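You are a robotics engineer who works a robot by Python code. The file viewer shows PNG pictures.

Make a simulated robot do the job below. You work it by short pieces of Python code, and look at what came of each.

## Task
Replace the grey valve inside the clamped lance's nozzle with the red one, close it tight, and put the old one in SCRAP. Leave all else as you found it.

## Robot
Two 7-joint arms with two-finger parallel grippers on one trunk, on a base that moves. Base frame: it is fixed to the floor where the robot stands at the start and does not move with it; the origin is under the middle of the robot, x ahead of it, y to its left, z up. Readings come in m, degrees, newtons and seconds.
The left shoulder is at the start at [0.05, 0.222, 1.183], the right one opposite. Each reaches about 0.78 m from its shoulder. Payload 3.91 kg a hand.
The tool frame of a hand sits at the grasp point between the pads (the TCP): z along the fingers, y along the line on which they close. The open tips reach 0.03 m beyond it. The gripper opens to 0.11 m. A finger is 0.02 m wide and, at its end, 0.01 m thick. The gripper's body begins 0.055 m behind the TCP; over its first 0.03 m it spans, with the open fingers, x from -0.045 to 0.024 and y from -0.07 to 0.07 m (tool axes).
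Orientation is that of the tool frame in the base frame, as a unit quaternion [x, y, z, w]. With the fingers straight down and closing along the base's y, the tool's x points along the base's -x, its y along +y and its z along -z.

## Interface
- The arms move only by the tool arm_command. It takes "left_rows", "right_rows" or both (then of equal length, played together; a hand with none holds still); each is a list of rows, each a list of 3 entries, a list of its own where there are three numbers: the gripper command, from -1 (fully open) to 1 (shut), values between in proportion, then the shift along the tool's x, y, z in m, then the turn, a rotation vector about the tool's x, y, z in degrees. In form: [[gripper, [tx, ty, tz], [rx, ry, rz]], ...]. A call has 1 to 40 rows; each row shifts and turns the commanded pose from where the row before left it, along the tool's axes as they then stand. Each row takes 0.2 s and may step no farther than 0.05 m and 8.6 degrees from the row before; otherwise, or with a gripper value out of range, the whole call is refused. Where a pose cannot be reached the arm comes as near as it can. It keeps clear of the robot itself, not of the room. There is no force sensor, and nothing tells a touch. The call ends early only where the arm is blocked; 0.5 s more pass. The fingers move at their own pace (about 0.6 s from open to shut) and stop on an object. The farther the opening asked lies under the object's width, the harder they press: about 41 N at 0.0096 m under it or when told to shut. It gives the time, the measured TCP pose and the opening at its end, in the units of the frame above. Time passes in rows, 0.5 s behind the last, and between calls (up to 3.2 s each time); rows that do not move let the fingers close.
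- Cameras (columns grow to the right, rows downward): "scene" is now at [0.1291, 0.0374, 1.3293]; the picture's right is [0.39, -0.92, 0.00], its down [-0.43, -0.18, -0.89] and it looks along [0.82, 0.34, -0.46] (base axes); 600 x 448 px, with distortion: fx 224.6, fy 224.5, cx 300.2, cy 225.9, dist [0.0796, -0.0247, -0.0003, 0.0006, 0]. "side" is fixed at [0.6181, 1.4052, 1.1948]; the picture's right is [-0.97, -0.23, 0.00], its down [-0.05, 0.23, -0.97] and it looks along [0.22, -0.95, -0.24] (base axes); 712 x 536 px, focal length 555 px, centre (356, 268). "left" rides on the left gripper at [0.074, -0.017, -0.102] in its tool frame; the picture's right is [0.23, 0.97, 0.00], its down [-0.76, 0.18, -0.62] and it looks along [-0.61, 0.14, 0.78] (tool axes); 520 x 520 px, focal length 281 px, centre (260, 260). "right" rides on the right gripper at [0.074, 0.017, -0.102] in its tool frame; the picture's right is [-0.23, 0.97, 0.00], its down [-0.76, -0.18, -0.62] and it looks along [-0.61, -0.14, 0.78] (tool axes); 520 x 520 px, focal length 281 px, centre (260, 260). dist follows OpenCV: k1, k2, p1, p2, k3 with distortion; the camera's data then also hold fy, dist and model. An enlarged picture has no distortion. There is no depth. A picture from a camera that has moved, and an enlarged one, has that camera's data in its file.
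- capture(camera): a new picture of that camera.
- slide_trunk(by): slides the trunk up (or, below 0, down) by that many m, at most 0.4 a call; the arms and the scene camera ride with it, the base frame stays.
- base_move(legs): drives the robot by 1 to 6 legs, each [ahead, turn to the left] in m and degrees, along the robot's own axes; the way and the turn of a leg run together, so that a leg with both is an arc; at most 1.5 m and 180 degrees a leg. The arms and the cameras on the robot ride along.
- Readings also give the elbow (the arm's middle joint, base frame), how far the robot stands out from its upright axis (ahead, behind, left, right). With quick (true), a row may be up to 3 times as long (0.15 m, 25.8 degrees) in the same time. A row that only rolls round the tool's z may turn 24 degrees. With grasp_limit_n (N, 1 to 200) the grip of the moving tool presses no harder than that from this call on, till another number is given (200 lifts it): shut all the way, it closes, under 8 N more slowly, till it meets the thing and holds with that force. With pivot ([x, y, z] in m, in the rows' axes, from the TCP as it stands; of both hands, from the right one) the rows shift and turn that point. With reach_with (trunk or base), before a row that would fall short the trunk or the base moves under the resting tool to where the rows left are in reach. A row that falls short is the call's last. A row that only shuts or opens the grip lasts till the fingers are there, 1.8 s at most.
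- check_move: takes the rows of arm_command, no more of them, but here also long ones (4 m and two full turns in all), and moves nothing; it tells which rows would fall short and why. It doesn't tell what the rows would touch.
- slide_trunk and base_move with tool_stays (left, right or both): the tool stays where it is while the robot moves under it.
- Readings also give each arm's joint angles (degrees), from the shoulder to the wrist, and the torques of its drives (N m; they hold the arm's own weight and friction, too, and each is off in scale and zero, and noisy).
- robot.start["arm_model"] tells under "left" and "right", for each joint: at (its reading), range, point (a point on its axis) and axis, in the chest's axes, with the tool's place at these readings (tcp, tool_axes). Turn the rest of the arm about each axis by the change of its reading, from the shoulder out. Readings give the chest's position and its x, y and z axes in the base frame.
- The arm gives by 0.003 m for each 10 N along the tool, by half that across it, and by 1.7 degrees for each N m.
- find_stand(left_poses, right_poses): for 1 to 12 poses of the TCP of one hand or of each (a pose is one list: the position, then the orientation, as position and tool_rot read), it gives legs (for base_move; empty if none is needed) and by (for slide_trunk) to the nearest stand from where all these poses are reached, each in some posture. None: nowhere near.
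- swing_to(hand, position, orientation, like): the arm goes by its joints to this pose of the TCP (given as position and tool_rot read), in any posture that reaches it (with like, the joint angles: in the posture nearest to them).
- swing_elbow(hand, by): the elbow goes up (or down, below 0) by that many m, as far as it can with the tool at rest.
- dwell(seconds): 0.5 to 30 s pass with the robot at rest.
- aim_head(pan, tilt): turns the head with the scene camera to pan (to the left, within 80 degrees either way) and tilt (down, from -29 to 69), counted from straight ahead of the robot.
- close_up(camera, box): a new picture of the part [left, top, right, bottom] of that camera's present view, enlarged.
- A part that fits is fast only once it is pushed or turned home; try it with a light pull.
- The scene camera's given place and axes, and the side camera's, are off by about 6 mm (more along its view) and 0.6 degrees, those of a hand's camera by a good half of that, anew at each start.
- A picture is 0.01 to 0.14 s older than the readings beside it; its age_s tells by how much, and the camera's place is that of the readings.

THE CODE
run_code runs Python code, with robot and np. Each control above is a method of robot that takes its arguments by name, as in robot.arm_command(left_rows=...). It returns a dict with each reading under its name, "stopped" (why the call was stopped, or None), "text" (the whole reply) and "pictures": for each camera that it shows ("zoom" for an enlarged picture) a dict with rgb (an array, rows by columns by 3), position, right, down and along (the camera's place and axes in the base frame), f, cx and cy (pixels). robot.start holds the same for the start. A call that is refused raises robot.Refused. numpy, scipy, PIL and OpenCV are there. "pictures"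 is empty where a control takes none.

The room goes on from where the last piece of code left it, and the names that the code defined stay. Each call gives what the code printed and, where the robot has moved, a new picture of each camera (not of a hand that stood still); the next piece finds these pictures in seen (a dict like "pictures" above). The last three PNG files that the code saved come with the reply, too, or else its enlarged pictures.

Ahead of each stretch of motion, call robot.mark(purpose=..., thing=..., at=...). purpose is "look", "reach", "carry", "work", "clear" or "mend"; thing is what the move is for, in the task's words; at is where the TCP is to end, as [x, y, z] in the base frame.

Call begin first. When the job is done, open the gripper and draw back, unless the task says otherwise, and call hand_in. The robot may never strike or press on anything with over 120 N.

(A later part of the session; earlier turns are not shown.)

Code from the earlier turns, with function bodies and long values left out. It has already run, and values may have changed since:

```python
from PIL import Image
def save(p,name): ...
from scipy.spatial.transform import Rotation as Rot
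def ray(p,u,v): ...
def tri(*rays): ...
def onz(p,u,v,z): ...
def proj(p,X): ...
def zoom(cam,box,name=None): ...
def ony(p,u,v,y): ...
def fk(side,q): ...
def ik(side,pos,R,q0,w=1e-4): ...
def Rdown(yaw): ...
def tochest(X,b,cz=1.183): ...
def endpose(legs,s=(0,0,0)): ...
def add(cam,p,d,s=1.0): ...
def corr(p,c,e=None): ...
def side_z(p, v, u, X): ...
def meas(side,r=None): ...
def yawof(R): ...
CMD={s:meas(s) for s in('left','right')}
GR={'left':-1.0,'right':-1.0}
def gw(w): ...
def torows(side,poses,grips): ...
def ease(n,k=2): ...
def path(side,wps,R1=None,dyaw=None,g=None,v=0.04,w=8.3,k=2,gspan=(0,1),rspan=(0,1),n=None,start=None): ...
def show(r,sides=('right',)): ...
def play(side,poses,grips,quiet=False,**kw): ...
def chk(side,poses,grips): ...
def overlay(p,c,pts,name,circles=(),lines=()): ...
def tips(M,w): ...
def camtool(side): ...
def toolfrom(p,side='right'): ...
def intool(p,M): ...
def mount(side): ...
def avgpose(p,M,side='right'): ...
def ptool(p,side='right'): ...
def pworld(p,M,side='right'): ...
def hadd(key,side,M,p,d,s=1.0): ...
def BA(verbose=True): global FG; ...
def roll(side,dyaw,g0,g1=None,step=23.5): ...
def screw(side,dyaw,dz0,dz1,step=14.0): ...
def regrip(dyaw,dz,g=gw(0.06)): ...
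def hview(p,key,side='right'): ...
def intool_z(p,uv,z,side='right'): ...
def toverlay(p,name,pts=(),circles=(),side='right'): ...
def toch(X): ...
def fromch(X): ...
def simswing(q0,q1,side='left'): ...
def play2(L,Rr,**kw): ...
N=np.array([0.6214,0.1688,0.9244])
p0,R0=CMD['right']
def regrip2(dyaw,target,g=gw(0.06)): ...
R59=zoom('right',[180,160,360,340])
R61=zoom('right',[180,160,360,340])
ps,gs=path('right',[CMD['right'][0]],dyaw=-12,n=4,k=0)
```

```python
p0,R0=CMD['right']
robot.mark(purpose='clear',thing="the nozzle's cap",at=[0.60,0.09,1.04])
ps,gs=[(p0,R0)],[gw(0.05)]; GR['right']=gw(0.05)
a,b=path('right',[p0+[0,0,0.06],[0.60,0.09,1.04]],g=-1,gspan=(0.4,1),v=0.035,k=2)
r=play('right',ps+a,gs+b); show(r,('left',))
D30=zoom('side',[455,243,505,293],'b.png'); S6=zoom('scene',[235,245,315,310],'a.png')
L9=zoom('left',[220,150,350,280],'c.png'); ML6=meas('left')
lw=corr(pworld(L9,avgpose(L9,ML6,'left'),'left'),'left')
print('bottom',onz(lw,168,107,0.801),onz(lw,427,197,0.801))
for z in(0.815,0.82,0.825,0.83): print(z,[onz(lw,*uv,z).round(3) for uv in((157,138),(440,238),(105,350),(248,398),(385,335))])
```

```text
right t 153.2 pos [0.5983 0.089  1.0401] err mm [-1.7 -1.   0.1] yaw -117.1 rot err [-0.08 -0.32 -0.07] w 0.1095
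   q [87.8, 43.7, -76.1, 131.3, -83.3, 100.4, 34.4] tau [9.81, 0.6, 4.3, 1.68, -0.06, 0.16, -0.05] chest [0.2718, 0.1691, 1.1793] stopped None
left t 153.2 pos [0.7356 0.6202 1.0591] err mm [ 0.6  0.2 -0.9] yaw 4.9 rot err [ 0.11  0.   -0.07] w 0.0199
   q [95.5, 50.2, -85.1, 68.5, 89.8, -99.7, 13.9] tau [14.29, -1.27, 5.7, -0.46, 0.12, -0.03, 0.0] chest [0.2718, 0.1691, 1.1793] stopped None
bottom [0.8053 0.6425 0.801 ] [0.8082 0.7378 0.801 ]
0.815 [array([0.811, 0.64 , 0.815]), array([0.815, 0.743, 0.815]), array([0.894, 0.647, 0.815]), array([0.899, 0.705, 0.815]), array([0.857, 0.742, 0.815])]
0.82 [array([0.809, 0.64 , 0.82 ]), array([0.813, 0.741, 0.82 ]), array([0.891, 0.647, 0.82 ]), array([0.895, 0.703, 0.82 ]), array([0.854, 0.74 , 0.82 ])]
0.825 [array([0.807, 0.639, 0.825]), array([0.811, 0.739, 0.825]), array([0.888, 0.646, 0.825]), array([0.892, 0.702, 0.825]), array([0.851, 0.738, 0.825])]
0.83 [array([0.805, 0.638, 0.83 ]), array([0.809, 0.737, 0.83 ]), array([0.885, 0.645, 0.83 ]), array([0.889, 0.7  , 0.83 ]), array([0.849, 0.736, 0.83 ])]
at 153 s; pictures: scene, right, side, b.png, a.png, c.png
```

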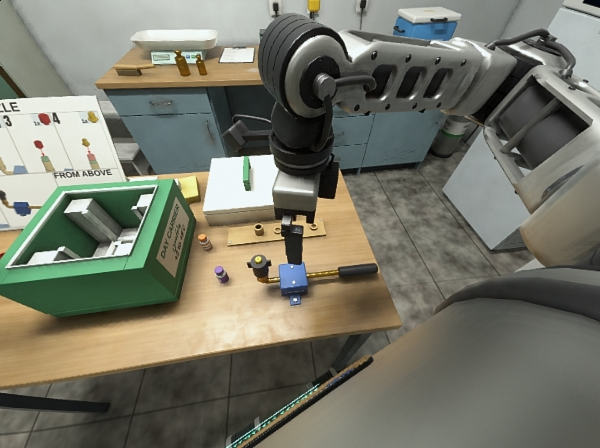

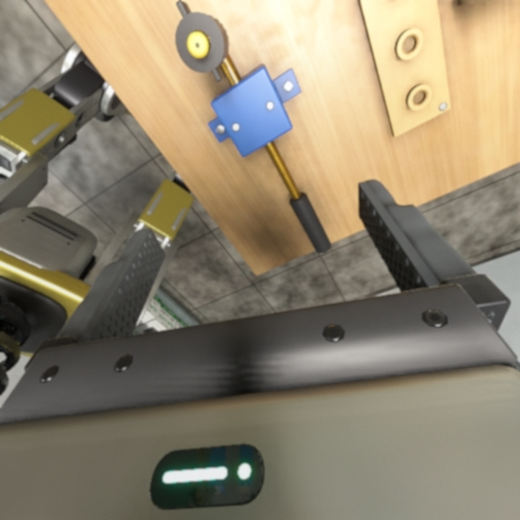

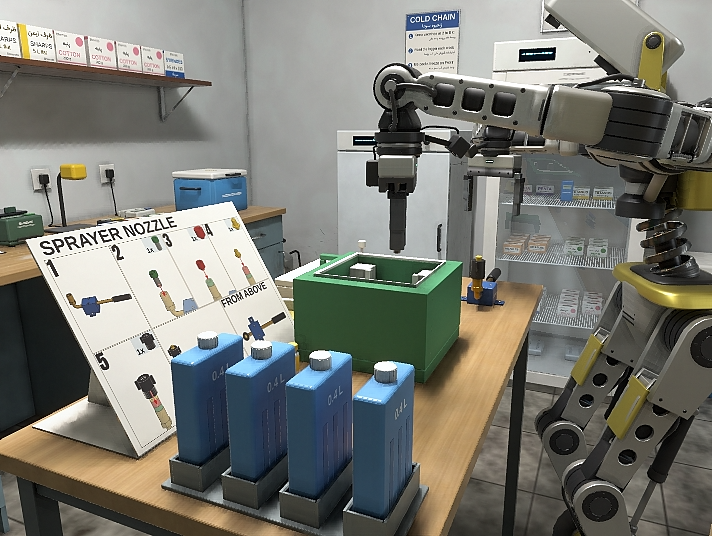

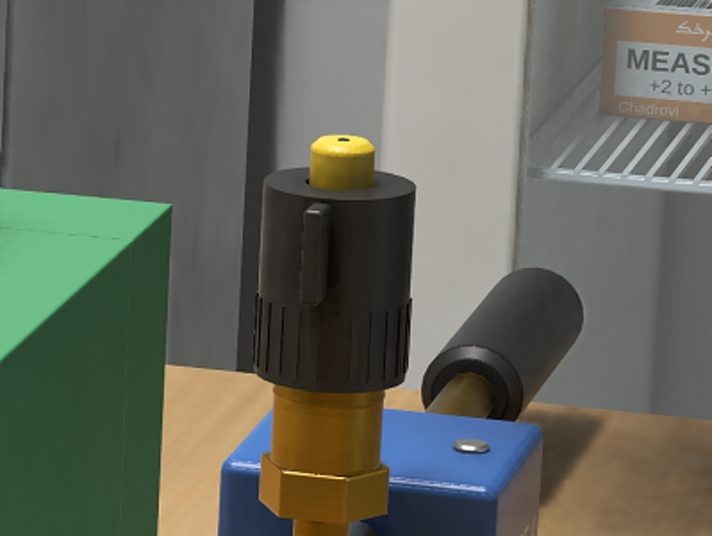

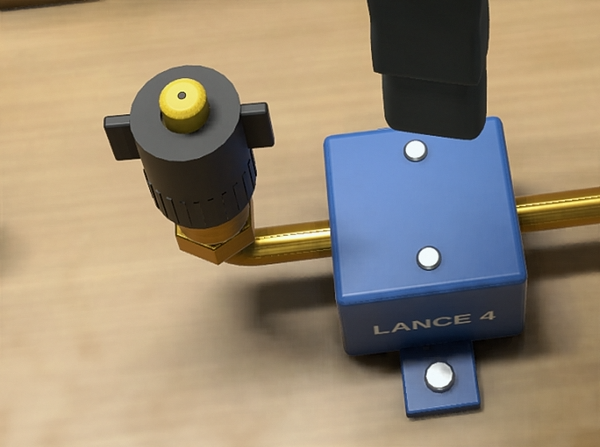

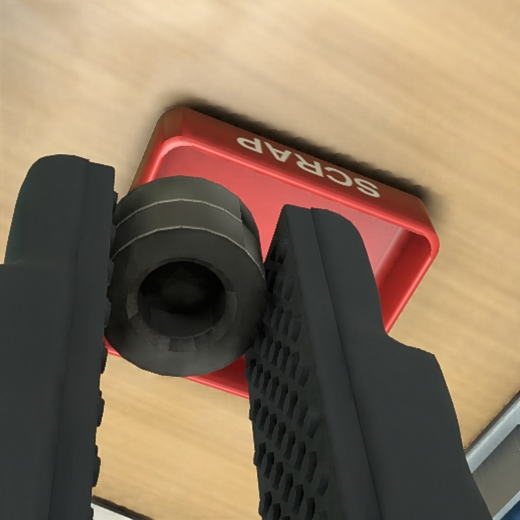

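```python
lfull=robot.capture(camera='left')['pictures']['left']; lw=corr(pworld(lfull,avgpose(lfull,ML6,'left'),'left'),'left')
print('bottle rack',onz(lw,473,117,0.803),onz(lw,337,263,0.803),'carrier foot',onz(lw,241,64,0.801),'vial',onz(lw,202,232,0.801),'card foot',onz(lw,167,246,0.801),onz(lw,287,292,0.801))
print('carrier top',onz(lw,186,52,0.951),onz(lw,130,285,0.951),onz(lw,240,66,0.951))
def Rtilt(az,t): return Rot.from_euler('z',az,degrees=True).as_matrix()@Rot.from_euler('y',-t,degrees=True).as_matrix()@np.diag([-1.,1,-1])
RS=Rtilt(6,32); print(RS[:,2])
TS=np.array([0.832,0.692,0.842])
cp=np.array(r['chest position']); CA=np.array(r['chest axes'])
CMD['left']=(0.5*(CMD['left'][0]+ML6[0]),CMD['left'][1])
ps,gs=path('left',[[0.785,0.685,1.0],[0.818,0.692,0.905],[0.828,0.692,0.866]],R1=RS,v=0.035,k=2,rspan=(0,0.8))
chk('left',ps,gs); chk('left',ps+[(TS,RS)],gs+[1.0])
q=np.array(r['left_joint angles'])
for P_,R_ in ps[1::2]+[(TS,RS)]:
    q,e=ik('left',toch(P_),CA@R_,q); T_,pts=fk('left',q)
    print(P_.round(3),q.round(0),round(e,4),'elbow',fromch(pts[3]).round(3),'wrist',fromch(pts[5]).round(3),'cam',(P_+R_@[0.085,-0.02,-0.11]).round(3),'body',(P_+R_@[0,-0.085,-0.08]).round(3))
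save(lfull,'a.png')
```

```text
bottle rack [0.6623 0.8508 0.803 ] [0.9047 0.8039 0.803 ] carrier foot [0.6967 0.5835 0.801 ] vial [0.9144 0.5837 0.801 ] card foot [0.9567 0.5368 0.801 ] [0.9933 0.7515 0.801 ]
carrier top [0.6898 0.5555 0.951 ] [0.8963 0.531  0.951 ] [0.6865 0.5877 0.951 ]
[ 0.527   0.0554 -0.848 ]
every row is in reach
every row is in reach
[0.752 0.647 1.045] [ 94.  51. -85.  64.  88. -93.   9.] 0.0 elbow [0.45  0.645 1.194] wrist [0.736 0.645 1.235] cam [0.66  0.619 1.147] body [0.753 0.562 1.125]
[0.781 0.683 1.007] [ 88.  52. -84.  59.  86. -78.   4.] 0.0 elbow [0.445 0.648 1.175] wrist [0.732 0.678 1.191] cam [0.673 0.652 1.092] body [0.768 0.596 1.085]
[0.803 0.69  0.956] [ 80.  53. -84.  61.  84. -61.   4.] 0.0 elbow [0.437 0.651 1.149] wrist [0.723 0.682 1.128] cam [0.682 0.658 1.019] body [0.778 0.602 1.028]
[0.821 0.692 0.895] [ 72.  51. -83.  56.  83. -46.   3.] 0.0 elbow [0.441 0.643 1.119] wrist [0.721 0.682 1.057] cam [0.693 0.658 0.944] body [0.787 0.603 0.963]
[0.828 0.692 0.866] [ 69.  47. -83.  50.  85. -43.  -1.] 0.0 elbow [0.455 0.63  1.104] wrist [0.728 0.682 1.027] cam [0.7   0.658 0.914] body [0.795 0.603 0.934]
[0.832 0.692 0.842] [ 67.  43. -82.  44.  87. -41.  -5.] 0.0 elbow [0.465 0.618 1.092] wrist [0.732 0.682 1.003] cam [0.704 0.658 0.89 ] body [0.799 0.603 0.91 ]
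at 153 s; pictures: scene, side, a.png
```

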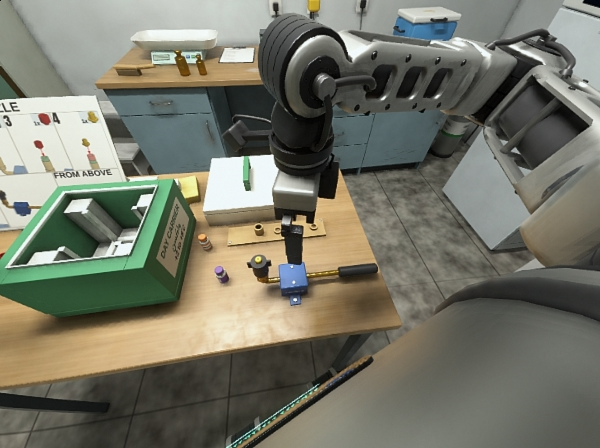

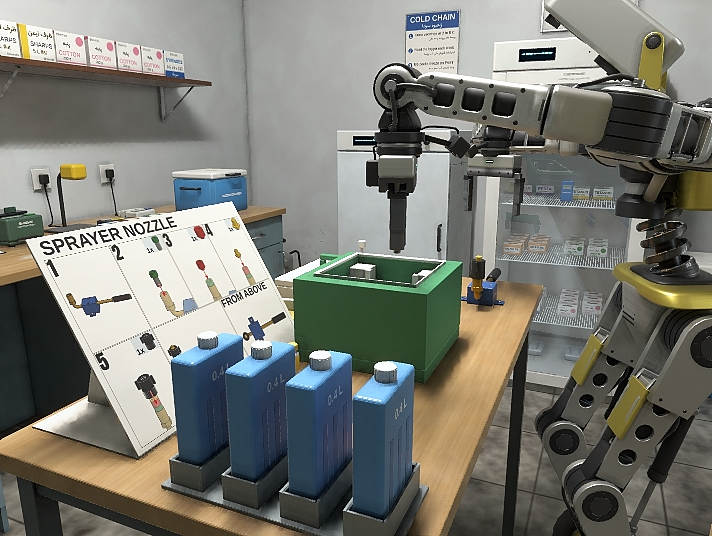

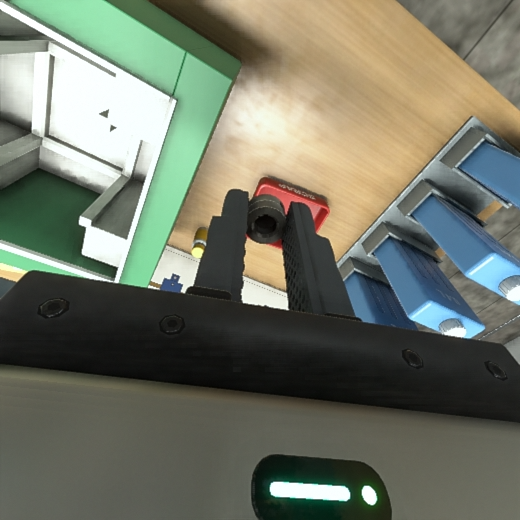

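```python
TS=np.array([0.832,0.695,0.842])
robot.mark(purpose='carry',thing="the old grey valve (into SCRAP)",at=[float(a) for a in TS])
ps,gs=path('left',[[0.785,0.688,1.0],[0.818,0.695,0.905],[0.827,0.695,0.868]],R1=RS,v=0.035,k=2,rspan=(0,0.8))
r=play('left',ps,gs); ML7=meas('left')
L10=zoom('left',[150,90,400,340],'a.png')
```

```text
left t 155.5 pos [0.826  0.6937 0.8682] err mm [-1.  -1.3  0.2] yaw 5.8 rot err [ 0.24  0.04 -0.2 ] w 0.0199
   q [69.7, 47.3, -83.8, 50.5, 84.9, -42.6, -0.5] tau [14.43, 2.58, 4.72, 0.42, -0.07, 0.52, 0.12] chest [0.2723, 0.1703, 1.179] stopped None
at 156 s; pictures: scene, left, side, a.png
```

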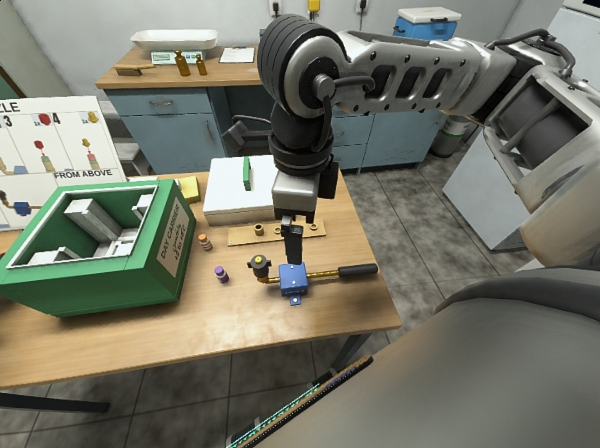

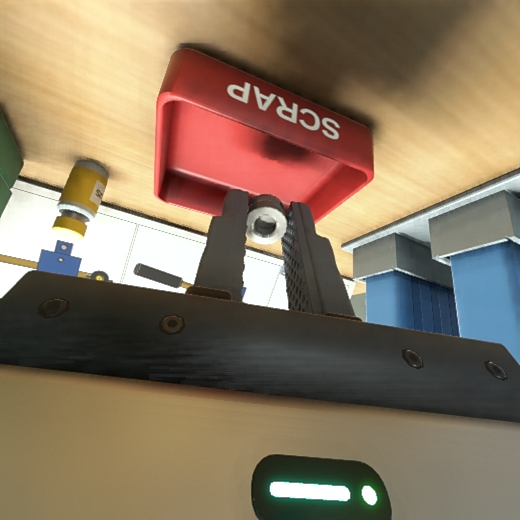

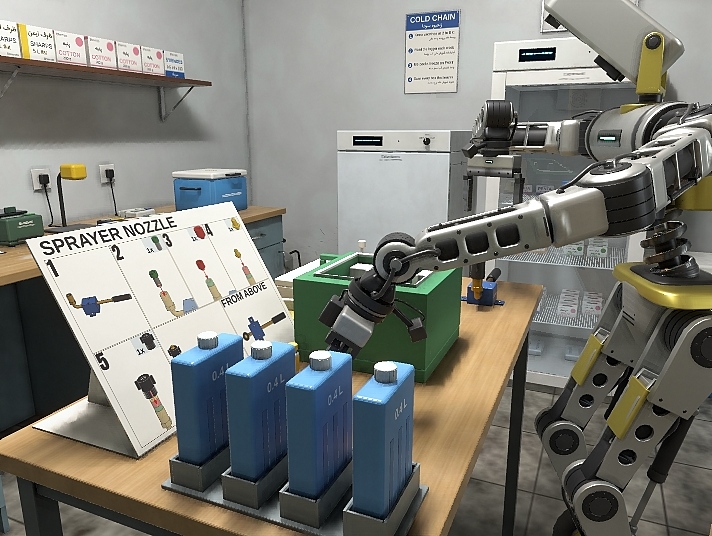

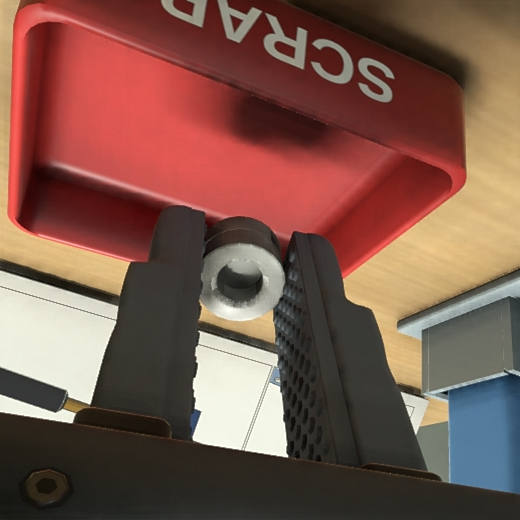

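```python
lf=seen['left']; l7=corr(pworld(lf,avgpose(lf,ML7,'left'),'left'),'left'); l6=corr(pworld(L9,avgpose(L9,ML6,'left'),'left'),'left')
l10=corr(pworld(L10,avgpose(L10,ML7,'left'),'left'),'left')
print('rim corner',tri(ray(l10,464,180),ray(l6,438,243)),tri(ray(l10,17,14),ray(l6,158,139)))
print('foot corner',tri(ray(l7,370,130),ray(l6,426,198)),tri(ray(l7,178,48),ray(l6,172,108)))
for z in (0.803,0.806): print('far floor edge',onz(l10,40,166,z),onz(l10,290,235,z))
print('far rim',onz(l10,12,222,0.828),onz(l10,150,260,0.828))
```

```text
rim corner (array([0.8128, 0.7381, 0.826 ]), [np.float64(0.0006994278285822675), np.float64(0.0006994278285823731)]) (array([0.806 , 0.6394, 0.8277]), [np.float64(0.0003368169694904611), np.float64(0.0003368169694906909)])
foot corner (array([0.809 , 0.7355, 0.8021]), [np.float64(0.0018658683321446058), np.float64(0.0018658683321446004)]) (array([0.8028, 0.6425, 0.8059]), [np.float64(0.0007835381933625214), np.float64(0.0007835381933626004)])
far floor edge [0.887 0.638 0.803] [0.8872 0.7236 0.803 ]
far floor edge [0.8825 0.6386 0.806 ] [0.8828 0.7219 0.806 ]
far rim [0.881  0.6356 0.828 ] [0.8832 0.6769 0.828 ]
at 156 s; pictures: none, as the robot has not moved
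```

```python
CMD['left']=(0.5*(CMD['left'][0]+ML7[0]),CMD['left'][1])
TS=np.array([0.830,0.693,0.8428])
ps,gs=path('left',[TS],v=0.008,k=1)
r=play('left',ps,gs)
L11=zoom('left',[150,90,400,340],'a.png')
robot.mark(purpose='clear',thing="the old grey valve in SCRAP",at=[0.72,0.66,1.05])
p0,R0=CMD['left']
r=play('left',[(p0,R0)]*3,[gw(0.03),gw(0.042),gw(0.042)])
L12=zoom('left',[150,90,400,340],'b.png')
```

```text
left t 156.9 pos [0.8311 0.6927 0.8427] err mm [ 1.1 -0.3 -0.1] yaw 5.8 rot err [ 0.24  0.04 -0.2 ] w 0.0199
   q [67.1, 44.0, -82.6, 45.1, 86.3, -40.4, -3.8] tau [14.75, 2.41, 4.47, -0.2, 0.12, 0.5, 0.04] chest [0.2723, 0.1704, 1.179] stopped None
left t 158.0 pos [0.8312 0.6927 0.8429] err mm [ 1.2 -0.3  0.1] yaw 5.8 rot err [ 0.24  0.04 -0.2 ] w 0.0416
   q [67.1, 44.0, -82.6, 45.1, 86.3, -40.4, -3.9] tau [14.38, 2.79, 4.25, 0.03, 0.04, 0.58, 0.04] chest [0.2723, 0.1703, 1.179] stopped None
at 158 s; pictures: scene, left, side, a.png, b.png
```

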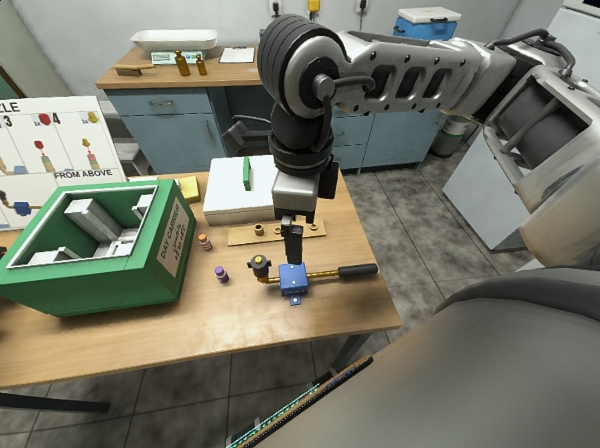

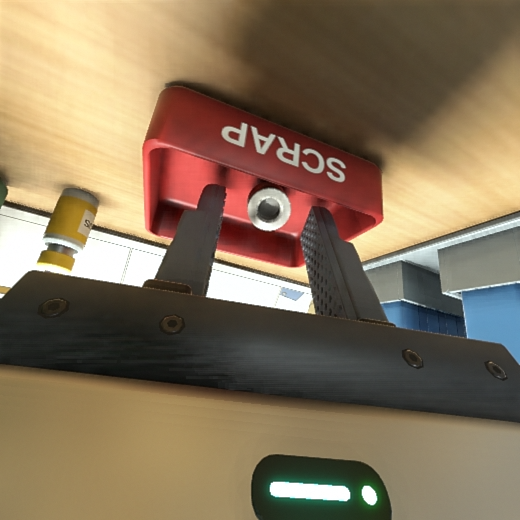

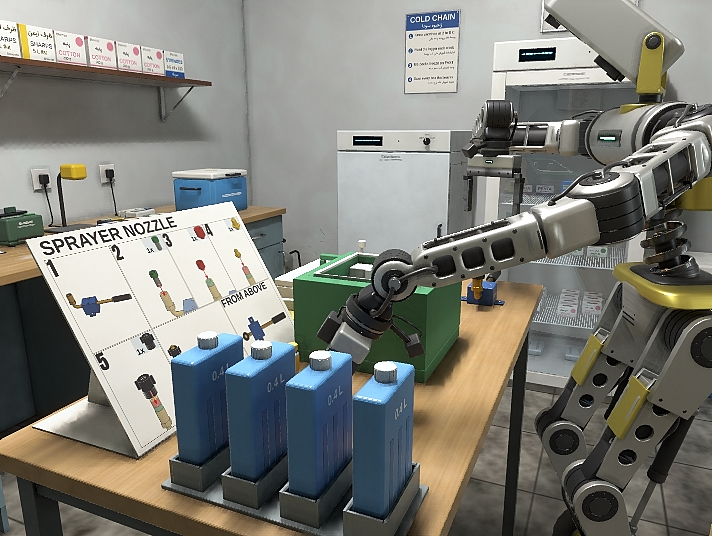

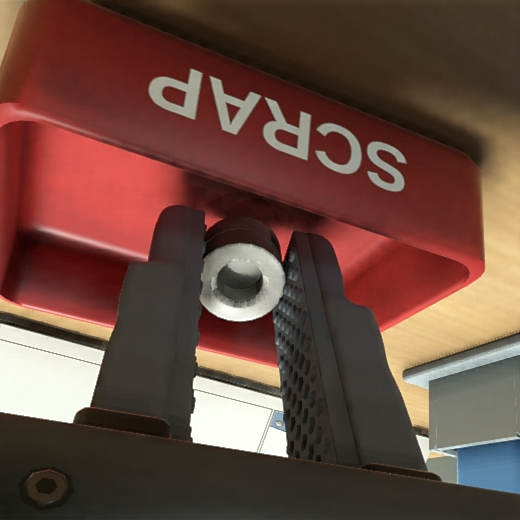

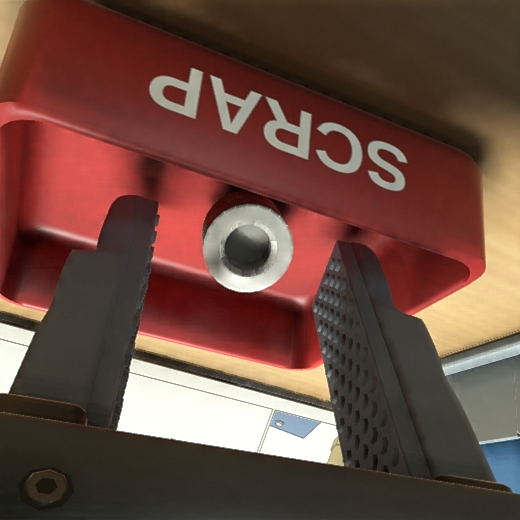

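```python
ps,gs=path('left',[[0.818,0.695,0.89],[0.78,0.69,1.0],[0.72,0.675,1.06]],R1=Rdown(5),g=-1,gspan=(0.6,1),v=0.04,k=2,rspan=(0.2,1))
r=play('left',ps,gs); show(r,('right',))
zoom('left',[190,130,340,280],'a.png'); zoom('scene',[170,140,400,320],'b.png')
f=robot.capture(camera='side')['pictures']['side']['rgb'].astype(int); s=robot.start['pictures']['side']['rgb'].astype(int)
Image.fromarray(np.clip(np.abs(f-s)*3,0,255).astype(np.uint8)).save('c.png')
```

```text
left t 161.1 pos [0.7209 0.6759 1.0606] err mm [0.9 0.9 0.6] yaw 5.0 rot err [0.11 0.   0.04] w 0.1095
   q [94.7, 53.5, -84.5, 62.4, 88.1, -99.7, 4.5] tau [13.65, -1.26, 5.36, -0.29, 0.12, -0.08, 0.01] chest [0.2722, 0.1702, 1.1851] stopped None
right t 161.1 pos [0.5986 0.0893 1.0404] err mm [-1.4 -0.7  0.4] yaw -117.1 rot err [-0.17 -0.38 -0.07] w 0.1095
   q [87.1, 43.7, -76.7, 131.3, -84.4, 100.0, 34.3] tau [9.6, 0.52, 4.37, 2.11, -0.09, 0.15, 0.06] chest [0.2722, 0.1702, 1.1851] stopped None
at 161 s; pictures: scene, left, side, a.png, b.png, c.png
```

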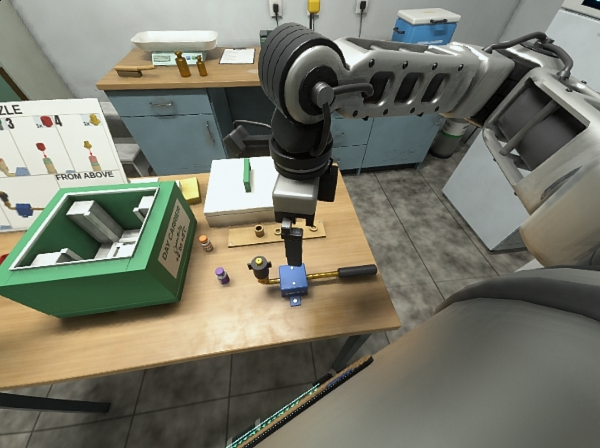

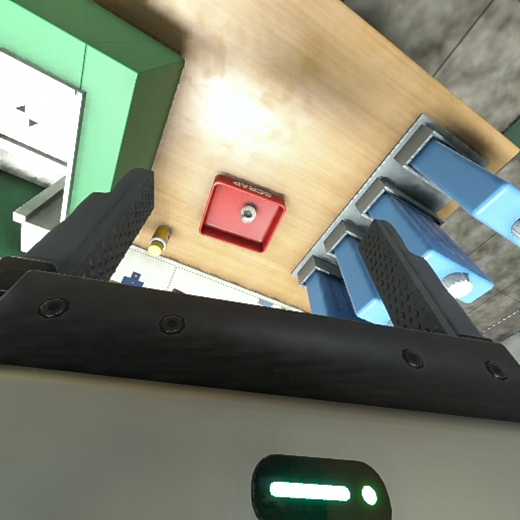

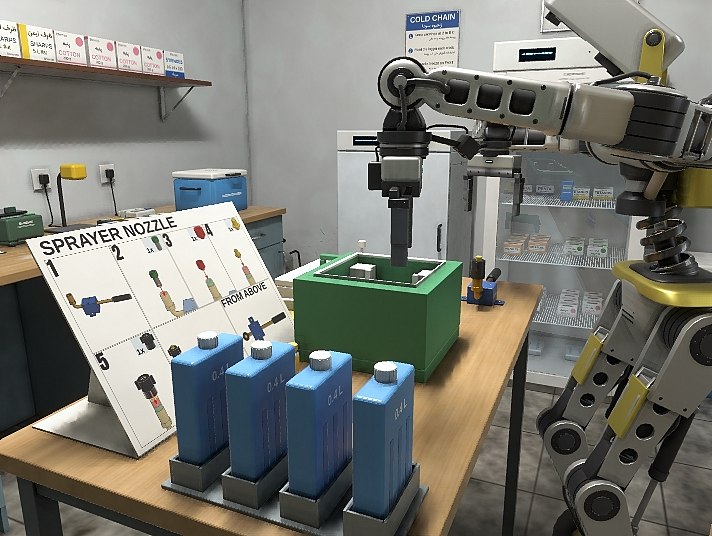

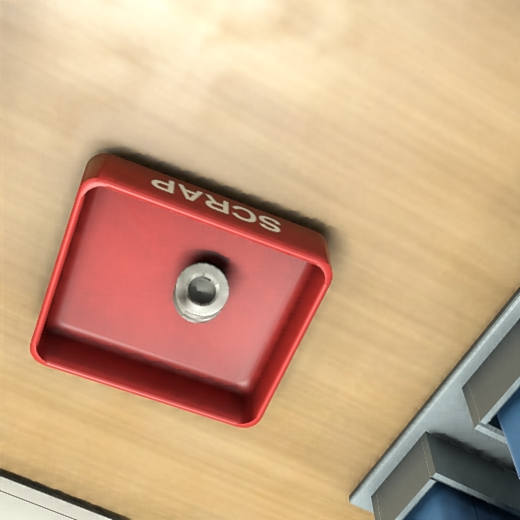

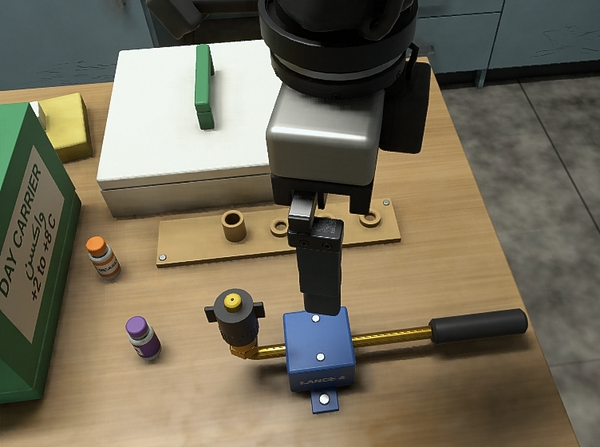

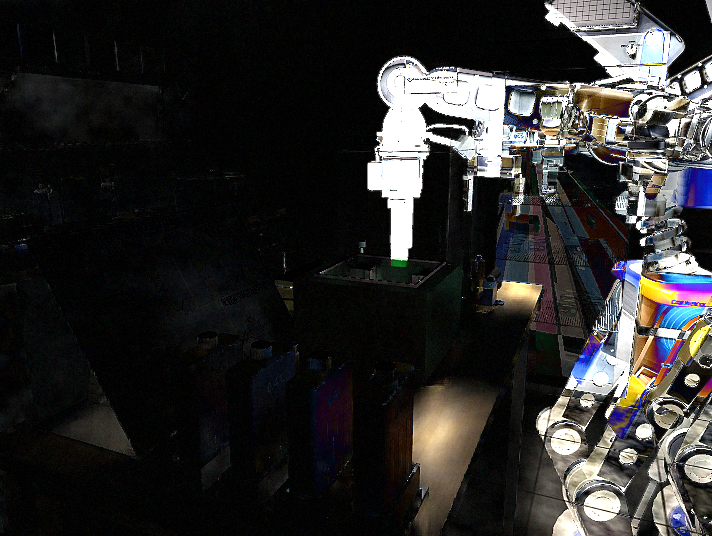

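Request:
hand_in()

```text
Handed in.
```

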